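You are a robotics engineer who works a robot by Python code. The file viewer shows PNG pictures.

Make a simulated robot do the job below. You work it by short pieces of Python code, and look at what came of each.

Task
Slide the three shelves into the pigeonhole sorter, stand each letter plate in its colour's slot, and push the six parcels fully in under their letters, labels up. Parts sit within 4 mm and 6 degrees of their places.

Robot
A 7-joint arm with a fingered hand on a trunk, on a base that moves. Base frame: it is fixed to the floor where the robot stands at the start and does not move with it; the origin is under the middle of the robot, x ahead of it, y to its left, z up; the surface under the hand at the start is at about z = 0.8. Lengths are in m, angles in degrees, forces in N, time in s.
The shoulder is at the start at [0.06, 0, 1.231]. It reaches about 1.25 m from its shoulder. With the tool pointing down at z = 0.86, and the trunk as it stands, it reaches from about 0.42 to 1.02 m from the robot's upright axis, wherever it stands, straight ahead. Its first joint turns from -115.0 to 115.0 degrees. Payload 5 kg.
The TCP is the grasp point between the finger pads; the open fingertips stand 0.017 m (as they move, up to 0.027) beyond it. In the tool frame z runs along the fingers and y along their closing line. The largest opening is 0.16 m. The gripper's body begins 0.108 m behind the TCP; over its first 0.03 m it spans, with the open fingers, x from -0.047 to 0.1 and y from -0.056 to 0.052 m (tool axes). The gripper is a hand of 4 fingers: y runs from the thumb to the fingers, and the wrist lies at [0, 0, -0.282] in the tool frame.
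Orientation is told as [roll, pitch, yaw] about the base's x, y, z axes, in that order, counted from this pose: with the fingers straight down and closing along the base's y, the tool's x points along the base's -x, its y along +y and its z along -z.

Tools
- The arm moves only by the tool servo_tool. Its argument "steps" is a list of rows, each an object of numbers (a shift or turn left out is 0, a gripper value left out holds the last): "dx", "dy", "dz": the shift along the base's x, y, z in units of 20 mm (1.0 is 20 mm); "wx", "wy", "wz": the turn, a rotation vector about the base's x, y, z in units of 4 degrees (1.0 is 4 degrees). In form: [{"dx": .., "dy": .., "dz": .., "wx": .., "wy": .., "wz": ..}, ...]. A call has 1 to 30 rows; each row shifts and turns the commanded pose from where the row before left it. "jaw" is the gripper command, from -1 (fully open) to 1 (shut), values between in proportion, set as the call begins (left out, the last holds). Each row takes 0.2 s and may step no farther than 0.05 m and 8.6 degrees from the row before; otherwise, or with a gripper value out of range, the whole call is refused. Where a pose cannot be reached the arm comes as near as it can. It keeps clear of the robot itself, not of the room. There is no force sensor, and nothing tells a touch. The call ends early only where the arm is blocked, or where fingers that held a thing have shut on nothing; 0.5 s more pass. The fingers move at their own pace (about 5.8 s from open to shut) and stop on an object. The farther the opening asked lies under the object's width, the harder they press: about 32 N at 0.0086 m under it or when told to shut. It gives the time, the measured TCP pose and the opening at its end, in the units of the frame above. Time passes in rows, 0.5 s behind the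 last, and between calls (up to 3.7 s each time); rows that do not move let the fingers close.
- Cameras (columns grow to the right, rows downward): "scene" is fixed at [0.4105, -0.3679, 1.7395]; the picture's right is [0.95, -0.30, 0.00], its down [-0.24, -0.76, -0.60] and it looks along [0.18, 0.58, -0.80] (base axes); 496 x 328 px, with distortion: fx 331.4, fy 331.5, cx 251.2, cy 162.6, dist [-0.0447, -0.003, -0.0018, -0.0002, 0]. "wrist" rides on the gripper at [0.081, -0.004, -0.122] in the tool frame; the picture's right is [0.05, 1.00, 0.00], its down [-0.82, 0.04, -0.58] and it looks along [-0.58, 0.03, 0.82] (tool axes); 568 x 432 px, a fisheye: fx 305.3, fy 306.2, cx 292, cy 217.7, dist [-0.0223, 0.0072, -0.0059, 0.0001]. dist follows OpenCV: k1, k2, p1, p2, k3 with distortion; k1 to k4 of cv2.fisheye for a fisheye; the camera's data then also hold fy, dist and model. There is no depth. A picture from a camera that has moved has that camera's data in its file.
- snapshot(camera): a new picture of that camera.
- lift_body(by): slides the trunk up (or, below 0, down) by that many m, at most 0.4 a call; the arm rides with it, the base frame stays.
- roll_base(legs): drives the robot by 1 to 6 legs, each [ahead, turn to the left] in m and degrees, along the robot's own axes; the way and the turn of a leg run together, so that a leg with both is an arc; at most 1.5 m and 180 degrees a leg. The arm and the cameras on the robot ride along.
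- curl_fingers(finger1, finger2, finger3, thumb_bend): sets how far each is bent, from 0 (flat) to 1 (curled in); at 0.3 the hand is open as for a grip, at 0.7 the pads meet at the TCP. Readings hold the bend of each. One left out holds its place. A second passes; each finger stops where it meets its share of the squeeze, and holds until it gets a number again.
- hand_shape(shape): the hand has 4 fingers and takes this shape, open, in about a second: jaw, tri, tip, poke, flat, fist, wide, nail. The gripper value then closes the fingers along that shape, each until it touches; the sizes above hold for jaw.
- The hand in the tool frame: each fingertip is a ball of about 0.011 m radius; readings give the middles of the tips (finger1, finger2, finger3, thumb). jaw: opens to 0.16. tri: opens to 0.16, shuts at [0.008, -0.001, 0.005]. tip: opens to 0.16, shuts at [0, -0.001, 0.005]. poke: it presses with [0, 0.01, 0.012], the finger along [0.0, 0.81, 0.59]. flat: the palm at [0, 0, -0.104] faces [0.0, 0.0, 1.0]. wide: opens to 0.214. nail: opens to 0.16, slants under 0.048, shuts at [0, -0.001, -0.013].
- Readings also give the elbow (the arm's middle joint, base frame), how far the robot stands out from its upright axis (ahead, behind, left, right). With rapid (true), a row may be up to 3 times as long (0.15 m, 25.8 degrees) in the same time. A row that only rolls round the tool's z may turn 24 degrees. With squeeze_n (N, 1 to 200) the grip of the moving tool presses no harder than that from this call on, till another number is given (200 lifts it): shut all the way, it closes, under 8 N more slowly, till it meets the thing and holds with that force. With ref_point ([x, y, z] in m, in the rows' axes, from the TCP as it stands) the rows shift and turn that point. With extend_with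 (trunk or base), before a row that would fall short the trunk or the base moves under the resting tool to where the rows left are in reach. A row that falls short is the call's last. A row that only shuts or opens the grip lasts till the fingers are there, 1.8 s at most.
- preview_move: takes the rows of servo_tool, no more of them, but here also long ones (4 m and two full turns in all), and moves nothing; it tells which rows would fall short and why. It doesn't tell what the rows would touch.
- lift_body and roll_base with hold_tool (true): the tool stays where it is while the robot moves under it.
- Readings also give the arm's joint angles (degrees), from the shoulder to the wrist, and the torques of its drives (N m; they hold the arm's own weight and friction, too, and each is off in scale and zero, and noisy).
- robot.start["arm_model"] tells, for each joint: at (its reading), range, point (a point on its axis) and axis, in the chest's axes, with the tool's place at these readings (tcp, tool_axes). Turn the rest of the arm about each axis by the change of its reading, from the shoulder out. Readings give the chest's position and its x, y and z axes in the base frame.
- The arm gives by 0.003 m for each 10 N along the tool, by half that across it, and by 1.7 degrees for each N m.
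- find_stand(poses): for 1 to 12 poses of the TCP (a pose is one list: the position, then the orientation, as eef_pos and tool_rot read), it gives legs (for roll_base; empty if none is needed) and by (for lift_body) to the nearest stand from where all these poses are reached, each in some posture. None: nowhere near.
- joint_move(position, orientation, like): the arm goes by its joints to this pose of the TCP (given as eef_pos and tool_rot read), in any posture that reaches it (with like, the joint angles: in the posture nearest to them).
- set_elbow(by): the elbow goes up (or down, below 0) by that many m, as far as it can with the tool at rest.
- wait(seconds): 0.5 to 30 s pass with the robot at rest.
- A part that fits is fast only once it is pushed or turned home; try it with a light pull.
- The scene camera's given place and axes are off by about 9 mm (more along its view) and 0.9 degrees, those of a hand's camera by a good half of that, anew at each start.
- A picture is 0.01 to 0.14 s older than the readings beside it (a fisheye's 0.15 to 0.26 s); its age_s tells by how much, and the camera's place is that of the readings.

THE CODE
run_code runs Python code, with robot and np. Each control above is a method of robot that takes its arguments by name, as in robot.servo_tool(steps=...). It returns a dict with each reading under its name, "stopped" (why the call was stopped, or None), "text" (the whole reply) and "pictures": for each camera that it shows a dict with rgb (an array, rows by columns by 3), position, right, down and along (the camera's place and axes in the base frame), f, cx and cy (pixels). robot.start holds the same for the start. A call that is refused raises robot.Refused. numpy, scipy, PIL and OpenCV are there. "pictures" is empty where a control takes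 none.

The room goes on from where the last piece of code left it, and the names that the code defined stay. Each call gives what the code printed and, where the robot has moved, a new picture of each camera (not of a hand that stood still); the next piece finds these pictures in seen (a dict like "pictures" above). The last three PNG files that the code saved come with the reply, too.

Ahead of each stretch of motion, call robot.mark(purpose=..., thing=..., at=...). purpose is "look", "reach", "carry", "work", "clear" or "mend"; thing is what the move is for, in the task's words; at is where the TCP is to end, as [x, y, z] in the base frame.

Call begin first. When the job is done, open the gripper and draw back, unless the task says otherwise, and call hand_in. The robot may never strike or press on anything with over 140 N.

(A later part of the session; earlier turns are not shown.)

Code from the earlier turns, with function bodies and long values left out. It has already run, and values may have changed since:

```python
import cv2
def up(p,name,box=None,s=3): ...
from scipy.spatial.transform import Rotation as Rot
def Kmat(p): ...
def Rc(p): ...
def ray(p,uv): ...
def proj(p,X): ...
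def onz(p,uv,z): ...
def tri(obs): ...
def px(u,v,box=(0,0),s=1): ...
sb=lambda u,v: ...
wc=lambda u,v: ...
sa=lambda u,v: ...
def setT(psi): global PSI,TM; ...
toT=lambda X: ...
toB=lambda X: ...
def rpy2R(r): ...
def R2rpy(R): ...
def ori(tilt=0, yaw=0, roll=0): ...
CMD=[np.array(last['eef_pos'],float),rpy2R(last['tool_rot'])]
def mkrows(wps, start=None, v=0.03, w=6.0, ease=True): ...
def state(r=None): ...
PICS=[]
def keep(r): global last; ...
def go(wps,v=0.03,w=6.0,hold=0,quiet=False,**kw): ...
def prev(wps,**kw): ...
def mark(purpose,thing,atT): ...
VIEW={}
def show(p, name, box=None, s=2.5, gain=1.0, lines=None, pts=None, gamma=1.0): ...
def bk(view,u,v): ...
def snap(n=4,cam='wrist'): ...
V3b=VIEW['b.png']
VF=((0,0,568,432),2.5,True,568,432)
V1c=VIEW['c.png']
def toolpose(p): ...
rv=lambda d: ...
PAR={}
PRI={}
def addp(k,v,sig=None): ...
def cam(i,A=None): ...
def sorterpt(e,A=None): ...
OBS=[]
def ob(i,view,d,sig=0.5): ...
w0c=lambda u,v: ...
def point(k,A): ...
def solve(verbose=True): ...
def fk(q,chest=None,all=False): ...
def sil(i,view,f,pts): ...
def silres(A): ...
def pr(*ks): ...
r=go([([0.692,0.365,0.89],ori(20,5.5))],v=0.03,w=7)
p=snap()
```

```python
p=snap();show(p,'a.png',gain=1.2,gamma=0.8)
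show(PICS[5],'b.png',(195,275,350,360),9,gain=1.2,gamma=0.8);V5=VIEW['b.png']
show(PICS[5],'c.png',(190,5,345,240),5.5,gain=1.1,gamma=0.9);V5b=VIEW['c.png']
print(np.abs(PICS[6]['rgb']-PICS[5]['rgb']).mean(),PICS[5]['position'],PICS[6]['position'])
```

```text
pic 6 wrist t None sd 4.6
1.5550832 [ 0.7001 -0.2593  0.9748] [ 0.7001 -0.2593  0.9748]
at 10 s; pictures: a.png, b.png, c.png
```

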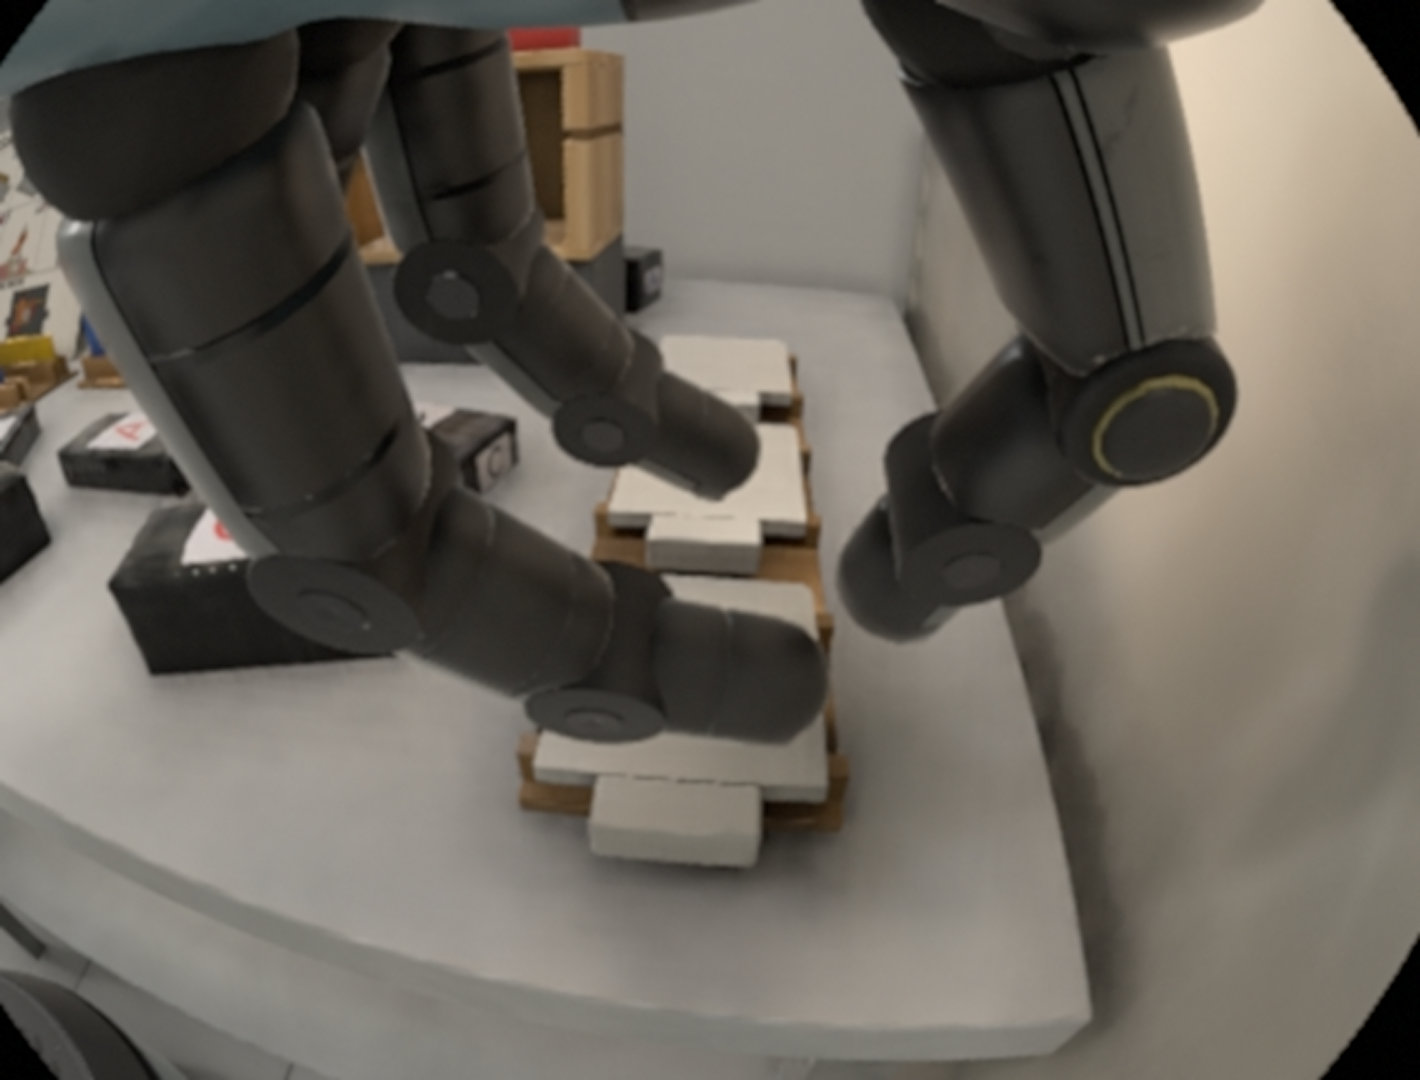

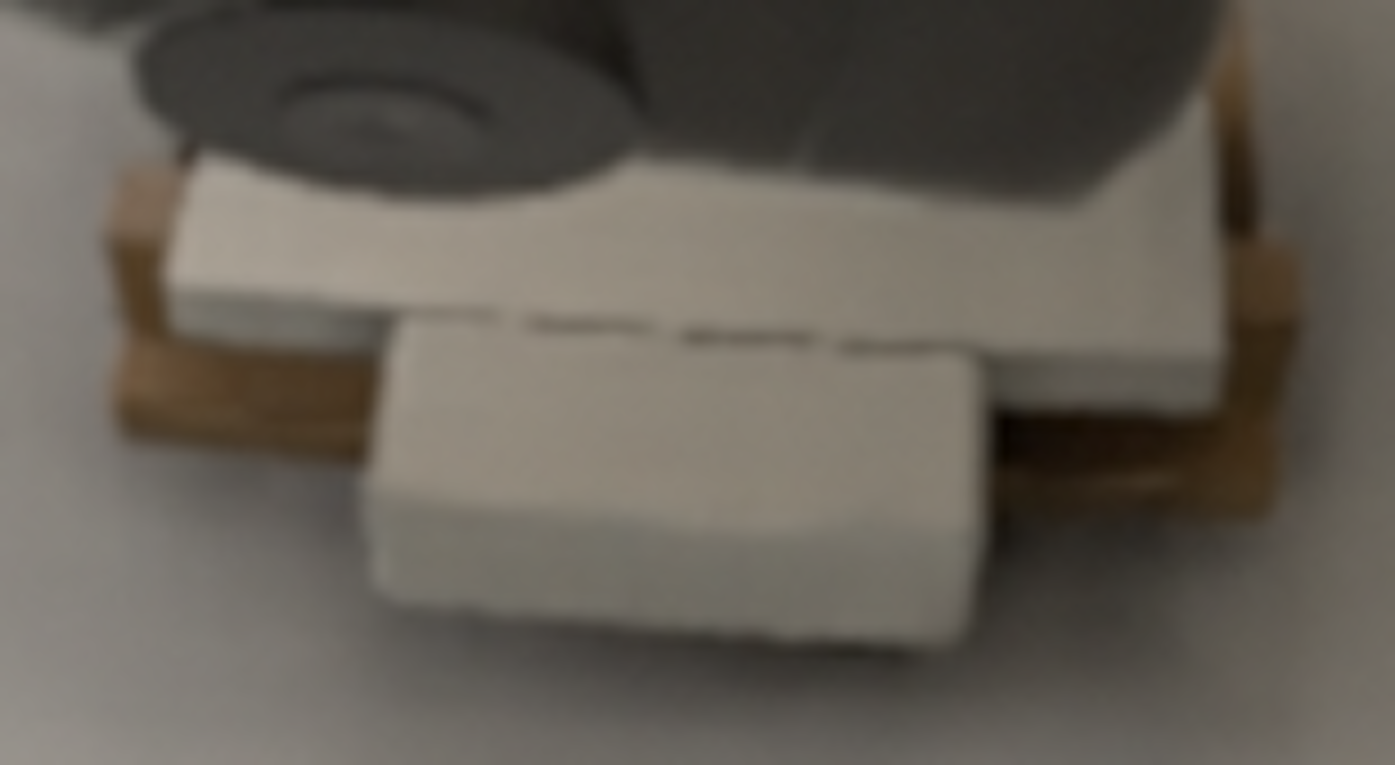

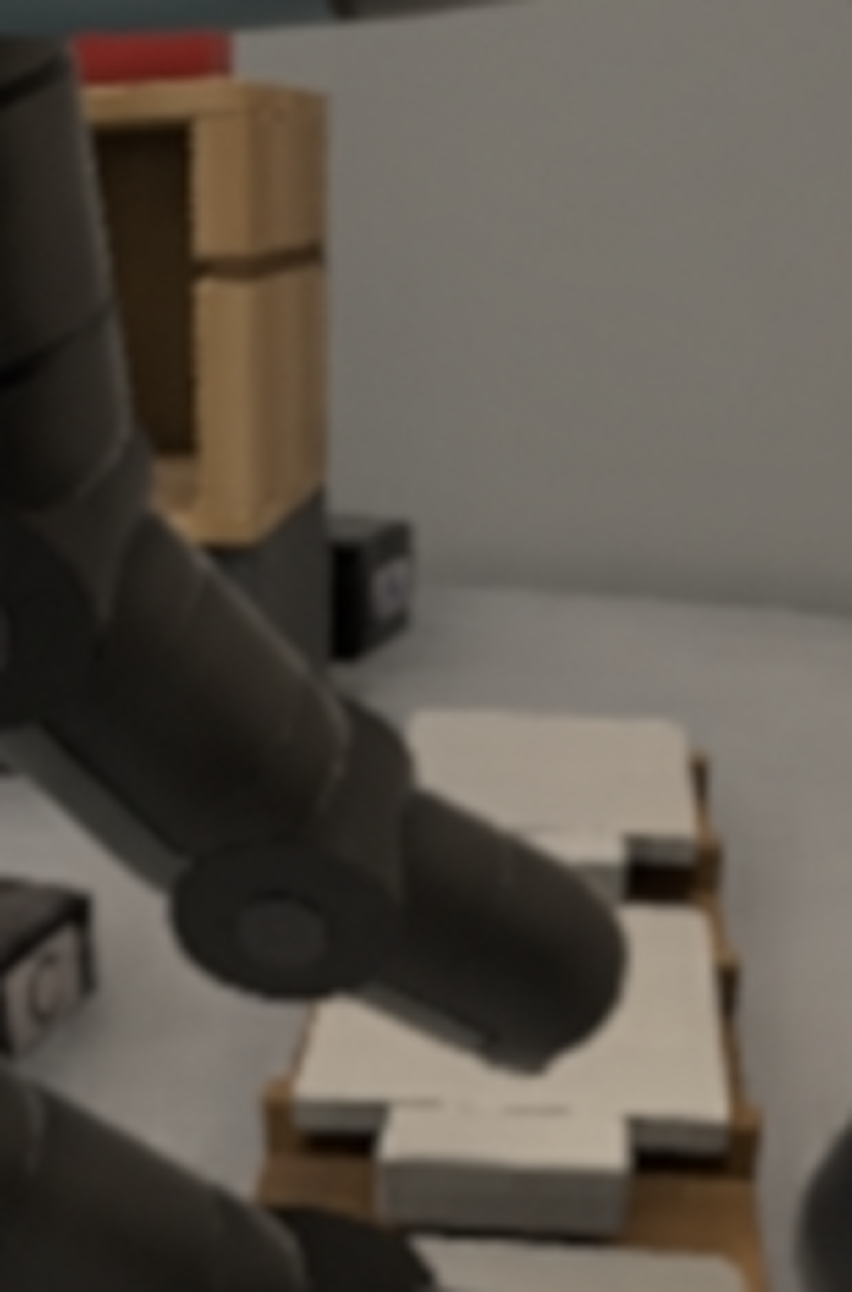

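```python
r=keep(robot.wait(seconds=2.0));state()
p=snap();show(p,'a.png',gain=1.2,gamma=0.8)
for k,v in dict(sw=.0375,tw=.02,td=.016,sz=.824,sth=.005,tb=.012,tt=.0003,SL=.083).items(): addp(k,v,.01 if k!='tt' else .0005)
addp('sh1',[.6935,.369,5.5],np.array([.02,.02,5]));addp('sh2',[.684,.49,5.5],np.array([.02,.02,5]));addp('sh3',[.677,.607,5.5],np.array([.02,.02,5]))
def point(k,A):
    if k[0]=='#': return A[k]
    if ':' in k:
        n,e=k.split(':');d={kk:v[0] for kk,v in A.items() if isinstance(kk,str) and len(v)==1};a,b,z=eval(e,{},d);u,v,y=A[n]
        c,s=np.cos(np.radians(y)),np.sin(np.radians(y));return np.array([u+c*a-s*b,v+s*a+c*b,z])
    return sorterpt(k,A)
ren={'#s3FL':'sh3:-sw,0,sz','#s3FR':'sh3:sw,0,sz','#s3tabL':'sh3:-tw,-td,sz-tt','#s3tabR':'sh3:tw,-td,sz-tt'}
OBS[:]=[(i,ren.get(k,k),uv,s) for i,k,uv,s in OBS]
for k in ren: PAR.pop(k);PRI.pop(k)
ob(5,V5,{'sh1:-sw,0,sz':(164,284),'sh1:sw,0,sz':(1227,355),'sh1:-sw,0,sz-sth':(170,333),'sh1:sw,0,sz-sth':(1219,413),'sh1:-tw,-td,sz-tt':(360,482),'sh1:tw,-td,sz-tt':(986,528),'sh1:-tw,-td,sz-tb':(375,598),'sh1:tw,-td,sz-tb':(965,648),'sh1:-tw,0,sz-tt':(393,315),'sh1:tw,0,sz-tt':(982,355)})
ob(5,V5b,{'W,0,zo':(252,81),'W,D,zo':(329,95),'W,0,zp':(250,547),'W,D,zp':(325,487),'1.5*P-t/2,0,zc':(192,120),'1.5*P-t/2,0,zh':(195,255),'1.5*P-t/2,0,zs':(196,280),'sh2:-sw,0,sz':(292,1099),'sh2:sw,0,sz':(731,1121),'sh2:sw,0,sz-sth':(728,1152),'sh2:-tw,-td,sz-tt':(380,1156),'sh2:tw,-td,sz-tt':(628,1168),'sh2:-tw,-td,sz-tb':(385,1220),'sh2:tw,-td,sz-tb':(622,1233),'sh3:sw,0,sz':(698,838),'sh3:tw,-td,sz-tt':(626,864)})
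ob(3,V3b,{'sh3:-tw,-td,sz-tb':(455,622),'sh3:-sw,0,sz-sth':(340,523)},0.7)
ob(1,V1c,{'sh2:-sw,0,sz':(500,1095),'sh2:sw,0,sz':(755,960),'sh2:-tw,-td,sz-tt':(578,1137),'sh2:tw,-td,sz-tt':(717,1062)},0.7)
ob('S',sb,{'sh2:-sw,0,sz':(935,882),'sh2:sw,0,sz':(1085,922),'sh1:-sw,0,sz':(893,1110),'sh1:sw,0,sz':(1056,1155)},0.6)
sd=solve(False)
pr('mt','mr','u0','v0','ya','P','t','zt','zf','zs','zh','zc','zo','hz','sw','tw','td','sz','sth','tb','tt','sh1','sh2','sh3',('pt',5),('pr',5))
for uv in [(412,712),(685,722)]: print(toT(onz(cam(5),bk(V5b,*uv),PAR['sz'][0]-.001)))
for uv in [(158,110),(490,78),(458,705),(815,598)]: print(toT(onz(cam(3),bk(V3b,*uv),PAR['sz'][0]-.001)))
```

```text
t 11.5 stop None T [0.6892 0.3658 0.8877] err [-2.7803  0.8496 -2.3   ] rerr [ 0.12 -0.18 -0.07] w 0.049 bend [0.98, 0.53, 0.92, 0.52]
  tips [[0.0301, -0.0262, -0.0487], [0.0004, 0.0452, 0.0056], [-0.0296, -0.0261, -0.0327], [0.0, -0.0463, 0.0044]] q [44.8, 56.2, 34.7, 97.9, -18.2, 28.7, -154.5] tau [2.56, -40.89, 9.87, -9.22, 0.47, 0.06, 0.07]
pic 7 wrist t None sd 2.15
3 rms 0.4 []
1 rms 0.43 [('-W+ins,ins,zt', array([-0.8, -1.2]))]
0 rms 0.6 []
S rms 0.31 []
5 rms 0.47 [('W,D,zp', array([-0.1,  1.4]))]
mt [ 0.0001 -0.0051  0.0039] +- [0.0005 0.0006 0.0008]
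mr [-1.0267 -0.2749  0.1174] +- [0.1422 0.1286 0.1105]
u0 [0.4672] +- [0.0007]
v0 [0.6748] +- [0.0008]
ya [0.4035] +- [0.1625]
P [0.0802] +- [0.0002]
t [0.0141] +- [0.0002]
zt [0.8049] +- [0.0014]
zf [0.8792] +- [0.0011]
zs [0.9409] +- [0.001]
zh [0.9478] +- [0.0009]
zc [0.9855] +- [0.0009]
zo [0.9949] +- [0.0009]
hz [1.0127] +- [0.0009]
sw [0.0369] +- [0.0002]
tw [0.0201] +- [0.0001]
td [0.0151] +- [0.0003]
sz [0.8218] +- [0.001]
sth [0.0059] +- [0.0004]
tb [0.0138] +- [0.0005]
tt [0.0005] +- [0.0003]
sh1 [0.6934 0.367  3.8251] +- [0.0009 0.0009 0.3132]
sh2 [0.6857 0.4877 3.9654] +- [0.0008 0.0011 0.5462]
sh3 [0.6779 0.6078 4.6722] +- [0.0008 0.0012 0.4693]
('pt', 5) [0.0008 0.0005 0.0002] +- [0.0008 0.0008 0.0006]
('pr', 5) [ 0.1296 -0.0911 -0.0752] +- [0.1149 0.1141 0.107 ]
[0.6345 0.689  0.8208]
[0.7097 0.6973 0.8208]
[0.6384 0.6894 0.8208]
[0.71   0.6939 0.8208]
[0.6447 0.5697 0.8208]
[0.7149 0.5736 0.8208]
at 12 s; pictures: scene, wrist, a.png
```

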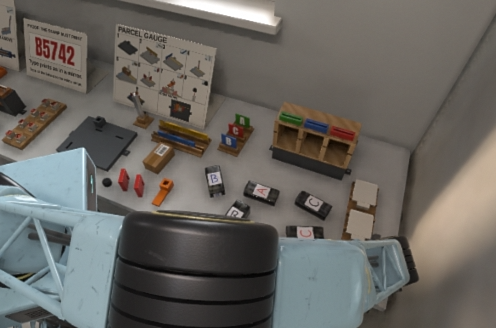

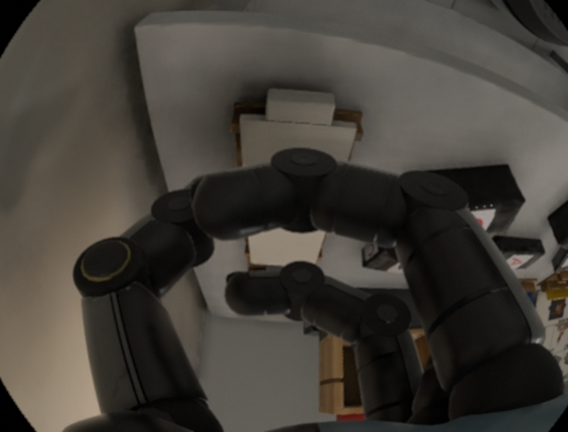

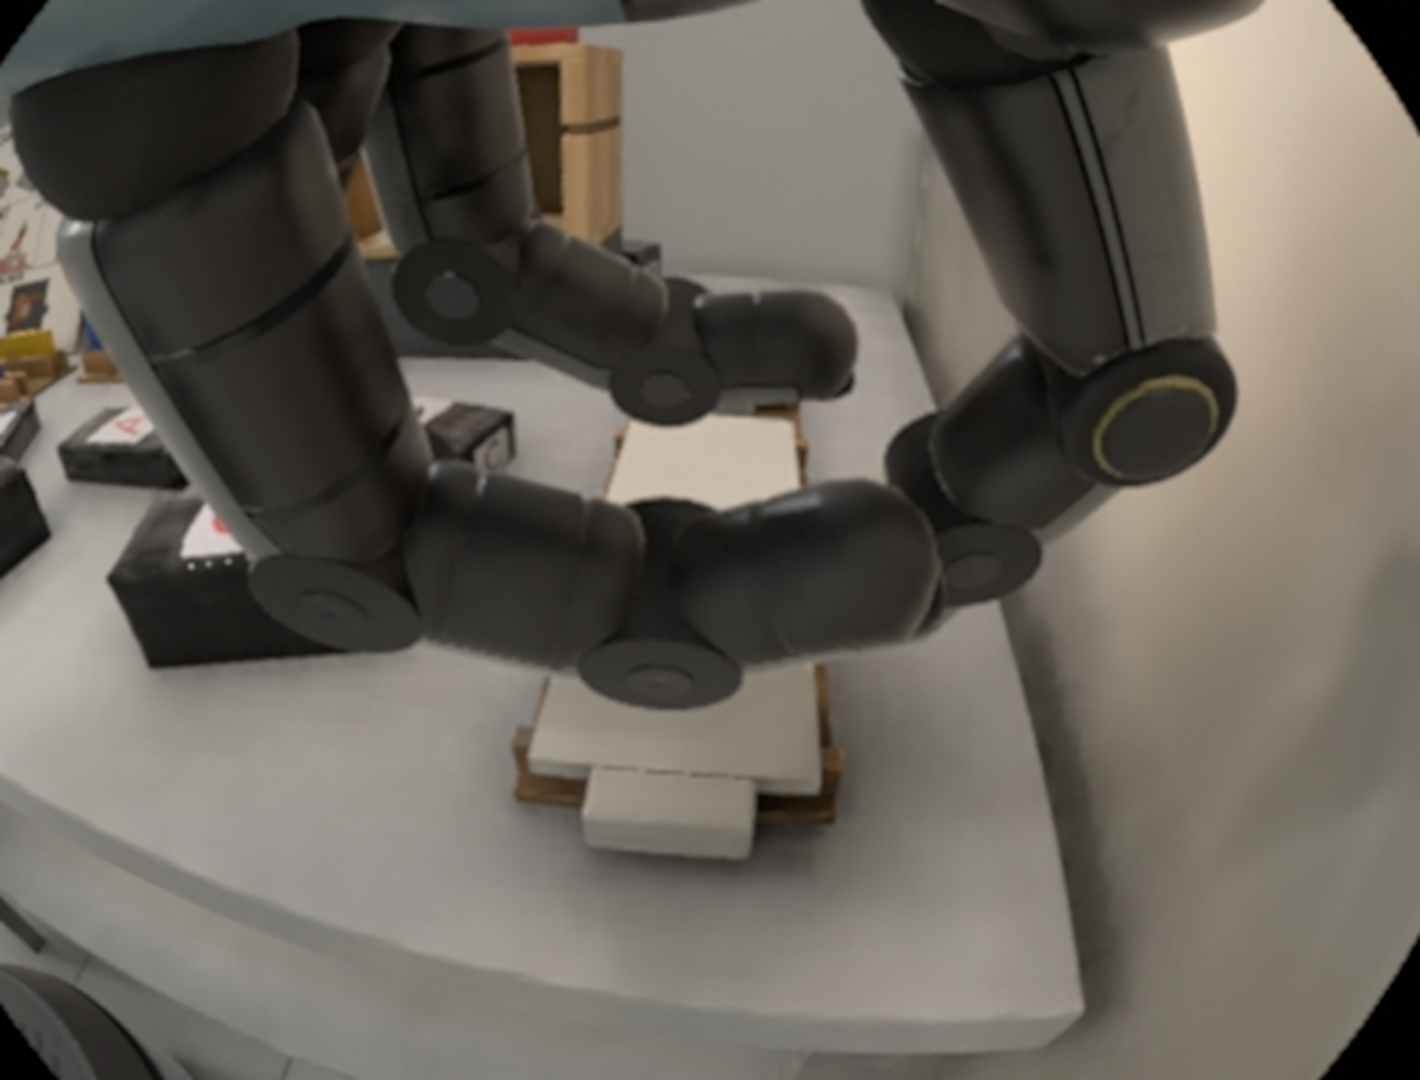

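```python
def gray(p): 
    g=cv2.cvtColor(np.asarray(p['rgb'],np.float32),cv2.COLOR_RGB2GRAY);return np.clip(255*(g/255)**0.7,0,255).astype(np.uint8)
def transfer(i,j,maxd=5):
    oo=[o for o in OBS if o[0]==i];p0=np.array([o[2] for o in oo],np.float32).reshape(-1,1,2)
    a,b=gray(PICS[i]),gray(PICS[j])
    p1,st,er=cv2.calcOpticalFlowPyrLK(a,b,p0,None,winSize=(13,13),maxLevel=1);d=(p1-p0)[:,0];m=np.median(d,0);n=0
    for o,q,s,e,dd in zip(oo,p1[:,0],st,er,d):
        if s and e<6 and np.linalg.norm(dd-m)<1.6: OBS.append((j,o[1],q.astype(float),o[3]));n+=1
    print('moved',n,'of',len(oo),m)
transfer(3,4);transfer(5,7)
for i in (1,3,5): PRI[('pt',i)]=(np.zeros(3),np.ones(3)*0.002);PRI[('pr',i)]=(np.zeros(3),np.ones(3)*0.5)
sd=solve(False)
pr('mt','mr','u0','v0','ya','P','t','zt','zf','zs','zh','zc','zo','hz','sw','tw','td','sz','sth','tb','tt','sh1','sh2','sh3',*[(a,i) for i in (1,3,4,5,7) for a in ('pt','pr')])
c=cam(5)
for n,uv,z in [('bar L front',(103,238),.816),('bar L back',(118,165),.816),('bar R front',(1302,322),.816),('bar R back',(1295,245),.816),('base FL bottom',(122,442),.803),('base FR bottom',(1272,522),.803)]: print(n,toT(onz(c,bk(V5,*uv),z)))
for uv in [(577,846),(800,850),(803,935),(575,930)]: print('Cred',toT(onz(cam('S'),sb(*uv),.842)))
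for uv in [(575,972),(795,977)]: print('Cred bottom',toT(onz(cam('S'),sb(*uv),.803)))
for uv in [(1090,1015),(895,298)]: print('table R',toT(onz(c,bk(VF,*uv),.803)))
```

```text
moved 35 of 46 [ 1.5634 -0.7618]
moved 14 of 26 [1.3601 2.9445]
3 rms 3.19 [('-W,0,zp', array([-1.6,  0.5])), ('-P/2+t/2,0,zc', array([1.6, 1.3])), ('P/2-t/2,0,zf', array([0.1, 1.2])), ('P/2+t/2,0,zf', array([0.9, 1.6])), ('-1.5*P+t/2,0,zf', array([-3.3,  0.3])), ('1.5*P-t/2,0,zf', array([2.8, 0.9])), ('1.5*P-t/2,0,zs', array([-1.5,  0.2])), ('-1.5*P+t/2,Di,zf', array([0.5, 1.2])), ('1.5*P-t/2,Di,zf', array([-1.9,  1.4])), ('-P/2+t/2,Di,zf', array([0.8, 1.8])), ('P/2-t/2,Di,zf', array([-1.6,  1.3])), ('-hw,h0,hz', array([1.5, 1.6])), ('hw,h0,hz', array([-0.3,  1.4])), ('-W+ins,ins,zt', array([-1.2,  0.7])), ('#AlabFL', array([-21.8,  19.2])), ('sh3:sw,0,sz', array([-1.6, -0.8])), ('sh3:-tw,-td,sz-tt', array([ 1.6, -0.1])), ('sh3:-tw,-td,sz-tb', array([2.5, 0.6]))]
1 rms 0.94 [('-W+ins,ins,zt', array([ 1.3, -0.9])), ('-W,D,zo', array([2.1, 0.1])), ('W,0,zo', array([-2.2, -1.8])), ('-W,0,zp', array([0.4, 2.5])), ('-1.5*P+t/2,0,zf', array([-0.1,  2.4])), ('1.5*P-t/2,0,zc', array([-1.5,  0.1])), ('1.5*P-t/2,0,zs', array([ 1.3, -0. ])), ('1.5*P-t/2,0,zf', array([1.9, 1.5])), ('-P-hw,h0,hz', array([-1.6, -0.8])), ('-P+hw,h0,hz', array([ 1.3, -0.9])), ('-P+hw,h0,zo', array([1.7, 0.1])), ('sh3:-sw,0,sz', array([-1.6,  0.3])), ('sh3:sw,0,sz', array([-2.3, -0.6])), ('sh3:-tw,-td,sz-tt', array([-1.3,  0.7])), ('sh3:tw,-td,sz-tt', array([-2.6, -0.3])), ('#AlabBL', array([-0.2, -2. ])), ('sh2:-sw,0,sz', array([1.7, 0.1])), ('sh2:-tw,-td,sz-tt', array([ 2. , -0.2]))]
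0 rms 1.27 [('-W+ins,D-ins,zt', array([0.8, 1.5])), ('-W,0,zo', array([-0.3, -1.3])), ('-P-hw,h0,hz', array([-0.3,  2. ])), ('-P-hw,h1,hz', array([0.2, 2.1])), ('#rackFL', array([-3.8, -1.9])), ('#rackFR', array([-2.3, -0.6]))]
S rms 0.6 [('#srBL', array([0.3, 1.9])), ('sh1:-sw,0,sz', array([-0.2, -1.8]))]
5 rms 0.72 [('sh1:sw,0,sz', array([ 0. , -2.1])), ('sh2:-sw,0,sz', array([0. , 1.3])), ('sh2:-tw,-td,sz-tt', array([0.2, 1.4])), ('sh3:tw,-td,sz-tt', array([0. , 1.4]))]
4 rms 3.7 [('-W,0,zp', array([-1.3, -0.2])), ('-P/2-t/2,0,zc', array([1.8, 0.1])), ('-P/2+t/2,0,zc', array([2.2, 0.1])), ('P/2-t/2,0,zc', array([-1.5, -0.3])), ('P/2+t/2,0,zc', array([-1.6, -0. ])), ('P/2+t/2,0,zs', array([ 0.1, -1.9])), ('-1.5*P+t/2,0,zf', array([-2.8,  0. ])), ('-1.5*P+t/2,Di,zf', array([0.7, 1.9])), ('1.5*P-t/2,Di,zf', array([-1.5,  2.3])), ('-P/2+t/2,Di,zf', array([1. , 1.8])), ('P/2-t/2,Di,zf', array([-1.1,  2.3])), ('-hw,h0,hz', array([1.9, 0.7])), ('W-ins,ins,zt', array([0.6, 1.8])), ('#AlabFL', array([-24.5,  16.8])), ('sh3:-tw,-td,sz-tt', array([ 2.6, -0.2]))]
7 rms 0.64 [('sh1:sw,0,sz', array([ 0. , -1.4])), ('W,D,zo', array([0.2, 1.3])), ('1.5*P-t/2,0,zc', array([0. , 1.6]))]
mt [-0.0052 -0.0096  0.0008] +- [0.0007 0.0009 0.0009]
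mr [ 0.9917  0.7828 -0.621 ] +- [0.2706 0.2314 0.1932]
u0 [0.4626] +- [0.0011]
v0 [0.6717] +- [0.0015]
ya [2.0149] +- [0.2347]
P [0.0791] +- [0.0004]
t [0.0136] +- [0.0002]
zt [0.7878] +- [0.0019]
zf [0.8693] +- [0.0014]
zs [0.9338] +- [0.0012]
zh [0.9411] +- [0.0011]
zc [0.9798] +- [0.0011]
zo [0.9871] +- [0.0012]
hz [1.0051] +- [0.0011]
sw [0.0371] +- [0.0002]
tw [0.0204] +- [0.0002]
td [0.0146] +- [0.0003]
sz [0.8202] +- [0.0013]
sth [0.0057] +- [0.0004]
tb [0.0145] +- [0.0005]
tt [0.] +- [0.0003]
sh1 [0.6948 0.3667 3.8762] +- [0.001  0.0011 0.3296]
sh2 [0.6856 0.4859 3.9748] +- [0.0009 0.0015 0.6514]
sh3 [0.6756 0.6032 4.6985] +- [0.001  0.0017 0.4549]
('pt', 1) [-0.0037  0.0001 -0.002 ] +- [0.0012 0.0014 0.0009]
('pr', 1) [-0.4102  1.1077  0.645 ] +- [0.2658 0.2835 0.1786]
('pt', 3) [-0.0015  0.0024  0.0001] +- [0.0008 0.0013 0.0007]
('pr', 3) [-2.8281  2.5822  0.8313] +- [0.348  0.3183 0.2014]
('pt', 4) [0.0003 0.0053 0.0004] +- [0.0007 0.0014 0.0006]
('pr', 4) [-3.2296  2.8242  0.4655] +- [0.3654 0.333  0.198 ]
('pt', 5) [-0.0009  0.0008 -0.0002] +- [0.0009 0.001  0.0009]
('pr', 5) [ 0.6085 -0.9959 -0.496 ] +- [0.2668 0.2999 0.1777]
('pt', 7) [ 0.0007 -0.0014 -0.0006] +- [0.0008 0.001  0.0007]
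('pr', 7) [ 0.4814 -0.1054 -0.0787] +- [0.2643 0.1305 0.1161]
bar L front [0.6507 0.37   0.816 ]
bar L back [0.6496 0.3771 0.816 ]
bar R front [0.7378 0.3778 0.816 ]
bar R back [0.7372 0.3851 0.816 ]
base FL bottom [0.6532 0.3609 0.803 ]
base FR bottom [0.7381 0.3687 0.803 ]
Cred [0.4785 0.4162 0.842 ]
Cred [0.5801 0.4583 0.842 ]
Cred [0.5943 0.4161 0.842 ]
Cred [0.493  0.3746 0.842 ]
Cred bottom [0.4981 0.3705 0.803 ]
Cred bottom [0.5989 0.4117 0.803 ]
table R [0.8037 0.3156 0.803 ]
table R [0.7915 0.865  0.803 ]
at 12 s; pictures: none, as the robot has not moved
```

```python
OBS[:]=[o for o in OBS if o[1]!='#AlabFL'];PAR.pop('#AlabFL');PRI.pop('#AlabFL')
sd=solve(False)
pr('mt','mr','u0','v0','ya','P','t','zt','zf','zs','zh','zc','zo','hz','sw','tw','td','sz','sth','tb','tt','sh1','sh2','sh3',*[(a,i) for i in (1,3,4,5,7) for a in ('pt','pr')])
c=cam(5)
for n,uv,z in [('bar L front',(103,238),.816),('bar L back',(118,165),.816),('bar R front',(1302,322),.816),('bar R back',(1295,245),.816),('base FL bottom',(122,442),.803),('base FR bottom',(1272,522),.803)]: print(n,toT(onz(c,bk(V5,*uv),z)))
for uv in [(1090,1015),(895,298)]: print('table R',toT(onz(c,bk(VF,*uv),.803)))
```

```text
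3 rms 0.36 []
1 rms 0.45 [('-W+ins,ins,zt', array([-0.6, -1.4])), ('-P-hw,h0,hz', array([-1.3, -0.1]))]
0 rms 0.57 []
S rms 0.33 []
5 rms 0.43 []
4 rms 0.46 [('P/2-t/2,0,zs', array([0.8, 1.8]))]
7 rms 0.5 []
mt [-0.0001 -0.0049  0.0037] +- [0.0005 0.0006 0.0007]
mr [-0.9383 -0.3614  0.0349] +- [0.1436 0.1356 0.109 ]
u0 [0.4664] +- [0.0007]
v0 [0.6733] +- [0.0009]
ya [0.4018] +- [0.1584]
P [0.08] +- [0.0002]
t [0.014] +- [0.0002]
zt [0.8052] +- [0.0013]
zf [0.8802] +- [0.001]
zs [0.942] +- [0.0009]
zh [0.9489] +- [0.0009]
zc [0.9866] +- [0.0009]
zo [0.9958] +- [0.001]
hz [1.0135] +- [0.0009]
sw [0.0365] +- [0.0002]
tw [0.0199] +- [0.0001]
td [0.0149] +- [0.0002]
sz [0.8235] +- [0.001]
sth [0.0057] +- [0.0003]
tb [0.0138] +- [0.0004]
tt [0.0005] +- [0.0002]
sh1 [0.692  0.3663 3.7571] +- [0.0009 0.0008 0.2519]
sh2 [0.6844 0.4862 3.9751] +- [0.0008 0.001  0.5541]
sh3 [0.6766 0.6061 4.604 ] +- [0.0008 0.0011 0.3859]
('pt', 1) [-0.0029 -0.0004  0.0011] +- [0.0009 0.0008 0.0008]
('pr', 1) [ 0.104   0.3038 -0.0384] +- [0.1415 0.1551 0.1167]
('pt', 3) [-0.0012 -0.0014  0.0009] +- [0.0006 0.0007 0.0006]
('pr', 3) [-0.3185  0.3114  0.1963] +- [0.1513 0.1474 0.1217]
('pt', 4) [-0.0003 -0.0001 -0.0005] +- [0.0006 0.0006 0.0006]
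('pr', 4) [-0.0151  0.0572  0.023 ] +- [0.1017 0.1042 0.0988]
('pt', 5) [-0.0002  0.0019  0.    ] +- [0.0008 0.0008 0.0008]
('pr', 5) [ 0.4094 -0.2055 -0.1047] +- [0.1629 0.2057 0.1443]
('pt', 7) [ 0.0004 -0.0001 -0.0002] +- [0.0007 0.0007 0.0006]
('pr', 7) [ 0.046  -0.0487 -0.0463] +- [0.1051 0.1147 0.1027]
bar L front [0.6476 0.3729 0.816 ]
bar L back [0.6466 0.3802 0.816 ]
bar R front [0.7348 0.3787 0.816 ]
bar R back [0.7343 0.3861 0.816 ]
base FL bottom [0.6499 0.3639 0.803 ]
base FR bottom [0.7348 0.3698 0.803 ]
table R [0.7982 0.3152 0.803 ]
table R [0.8015 0.9037 0.803 ]
at 12 s; pictures: none, as the robot has not moved
```

```python
c=cam(7);CMD[0]=(c['tp']*2+PICS[7]['eef'])/3;print(toT(CMD[0]))
BALL=np.array([0.0002,-0.0003,0.005])
def tcpfor(ballT,R,off=None): return np.array(ballT,float)-toT(R@(BALL if off is None else off))
R=ori(22,3.7);g=tcpfor(point('sh1:0,0.026,sz-0.0027',PAR),R);print(g)
mark('reach','first shelf',g)
keep(robot.curl_fingers(finger2=0.45,finger3=0.40,thumb_bend=0.45))
r=go([(g+[0,0,0.02],R)],v=0.008,hold=4,squeeze_n=25)
p=snap()
def seg(c,a,b,n=8): return proj(c,toB(np.linspace(a,b,n)))
def poly(c,P): return [seg(c,P[i],P[(i+1)%len(P)]) for i in range(len(P))]
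def shelfpoly(n): return [point(n+':'+e,PAR) for e in ['-sw,0,sz','-tw,0,sz','-tw,-td,sz','tw,-td,sz','tw,0,sz','sw,0,sz','sw,SL,sz','-sw,SL,sz']]
i=len(PICS)-1;show(p,'a.png',gain=1.2,gamma=0.8,lines=poly(cam(i),shelfpoly('sh1'))+poly(cam(i),shelfpoly('sh2')))
```

```text
[0.6894 0.3668 0.8873]
[0.6901 0.3906 0.8255]
t 15.3 stop None T [0.6924 0.3902 0.8481] err [ 2.261  -0.3824  2.6276] rerr [-0.21  0.17  0.47] w 0.0593 bend [1.0, 0.45, 0.4, 0.46]
  tips [[0.0301, -0.0249, -0.0518], [0.0002, 0.0596, 0.0059], [-0.0304, 0.0711, 0.0057], [0.0004, -0.0635, 0.0044]] q [43.0, 60.8, 34.2, 95.6, -18.4, 25.7, -153.4] tau [2.42, -42.65, 10.37, -8.16, 0.51, -0.02, 0.13]
pic 8 wrist t None sd 1.88
at 15 s; pictures: scene, wrist, a.png
```

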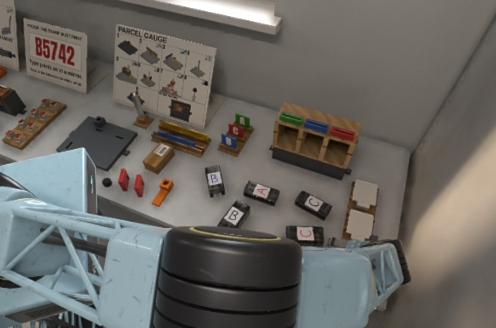

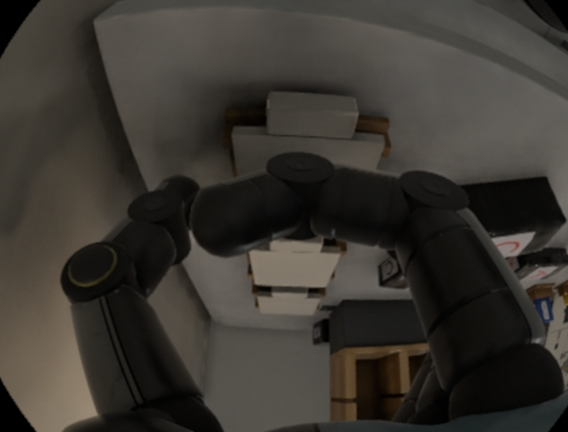

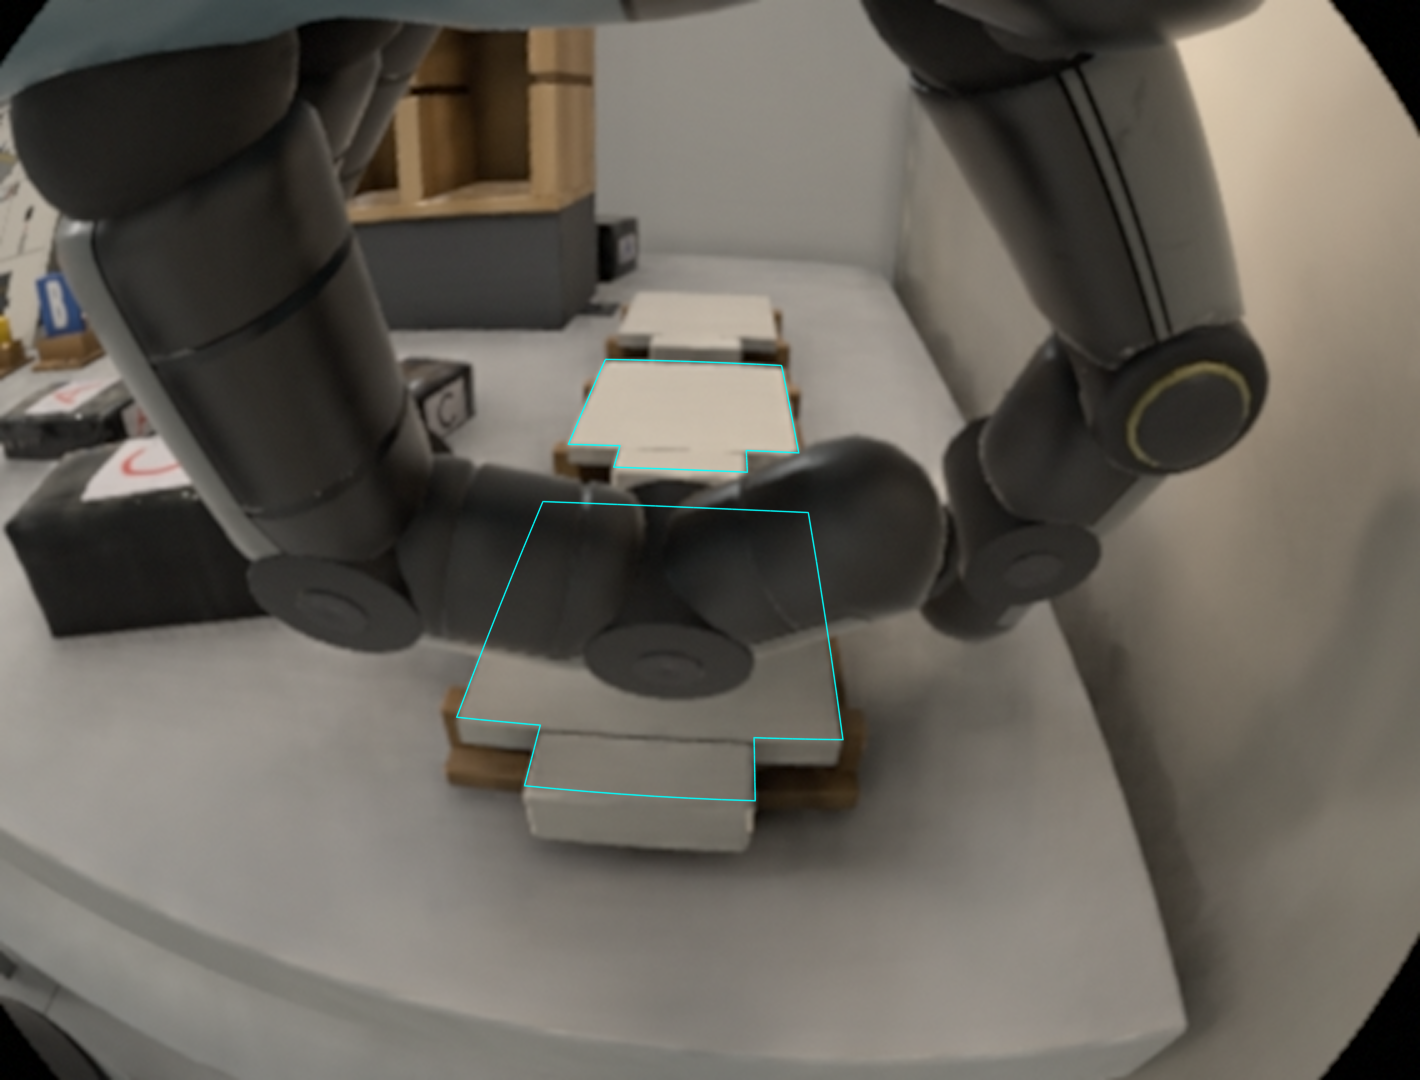

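```python
def est(p=None):
    p=p or PICS[-1];t,R=toolpose(p)
    return (t+p['eef'])/2,Rot.from_matrix([R,p['rot']]).mean().as_matrix()
def rep(p=None):
    p=p or PICS[-1];t,R=est(p)
    print('est',toT(t),'err',(toT(t-CMD[0])*1000).round(1),'rerr',toT(np.degrees(Rot.from_matrix(R@CMD[1].T).as_rotvec())).round(2),'cam-eef',(toT(toolpose(p)[0]-p['eef'])*1000).round(1))
def sync(p=None,rot=False):
    t,R=est(p);CMD[0]=t
    if rot: CMD[1]=R
rep();sync()
r=go([(g,R)],v=0.007,hold=2)
p=snap();rep()
i=len(PICS)-1;show(p,'a.png',gain=1.2,gamma=0.8,lines=poly(cam(i),shelfpoly('sh1'))+poly(cam(i),shelfpoly('sh2')))
show(p,'b.png',(160,230,370,340),7,gain=1.3,gamma=0.8);V9=VIEW['b.png']
show(PICS[8],'c.png',(160,255,370,355),7,gain=1.3,gamma=0.8);V8=VIEW['c.png']
```

```text
est [0.6922 0.3901 0.8474] err [ 2.1 -0.5  1.9] rerr [-0.21  0.13  0.41] cam-eef [-0.2 -0.2 -1.4]
t 16.8 stop None T [0.6889 0.3923 0.8258] err [-1.1701  1.705   0.3276] rerr [-0.21  0.17  0.47] w 0.0593 bend [1.0, 0.45, 0.4, 0.46]
  tips [[0.0301, -0.0249, -0.0518], [0.0002, 0.0596, 0.0059], [-0.0304, 0.0711, 0.0057], [0.0004, -0.0635, 0.0044]] q [42.5, 62.5, 33.4, 95.2, -19.2, 24.2, -153.3] tau [1.52, -42.02, 10.31, -8.8, 0.41, 0.05, 0.13]
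pic 9 wrist t None sd 2.0
est [0.6896 0.3917 0.8254] err [-0.5  1.1 -0.1] rerr [-0.18  0.14  0.41] cam-eef [ 1.4 -1.2 -0.8]
at 17 s; pictures: scene, wrist, a.png, b.png, c.png
```

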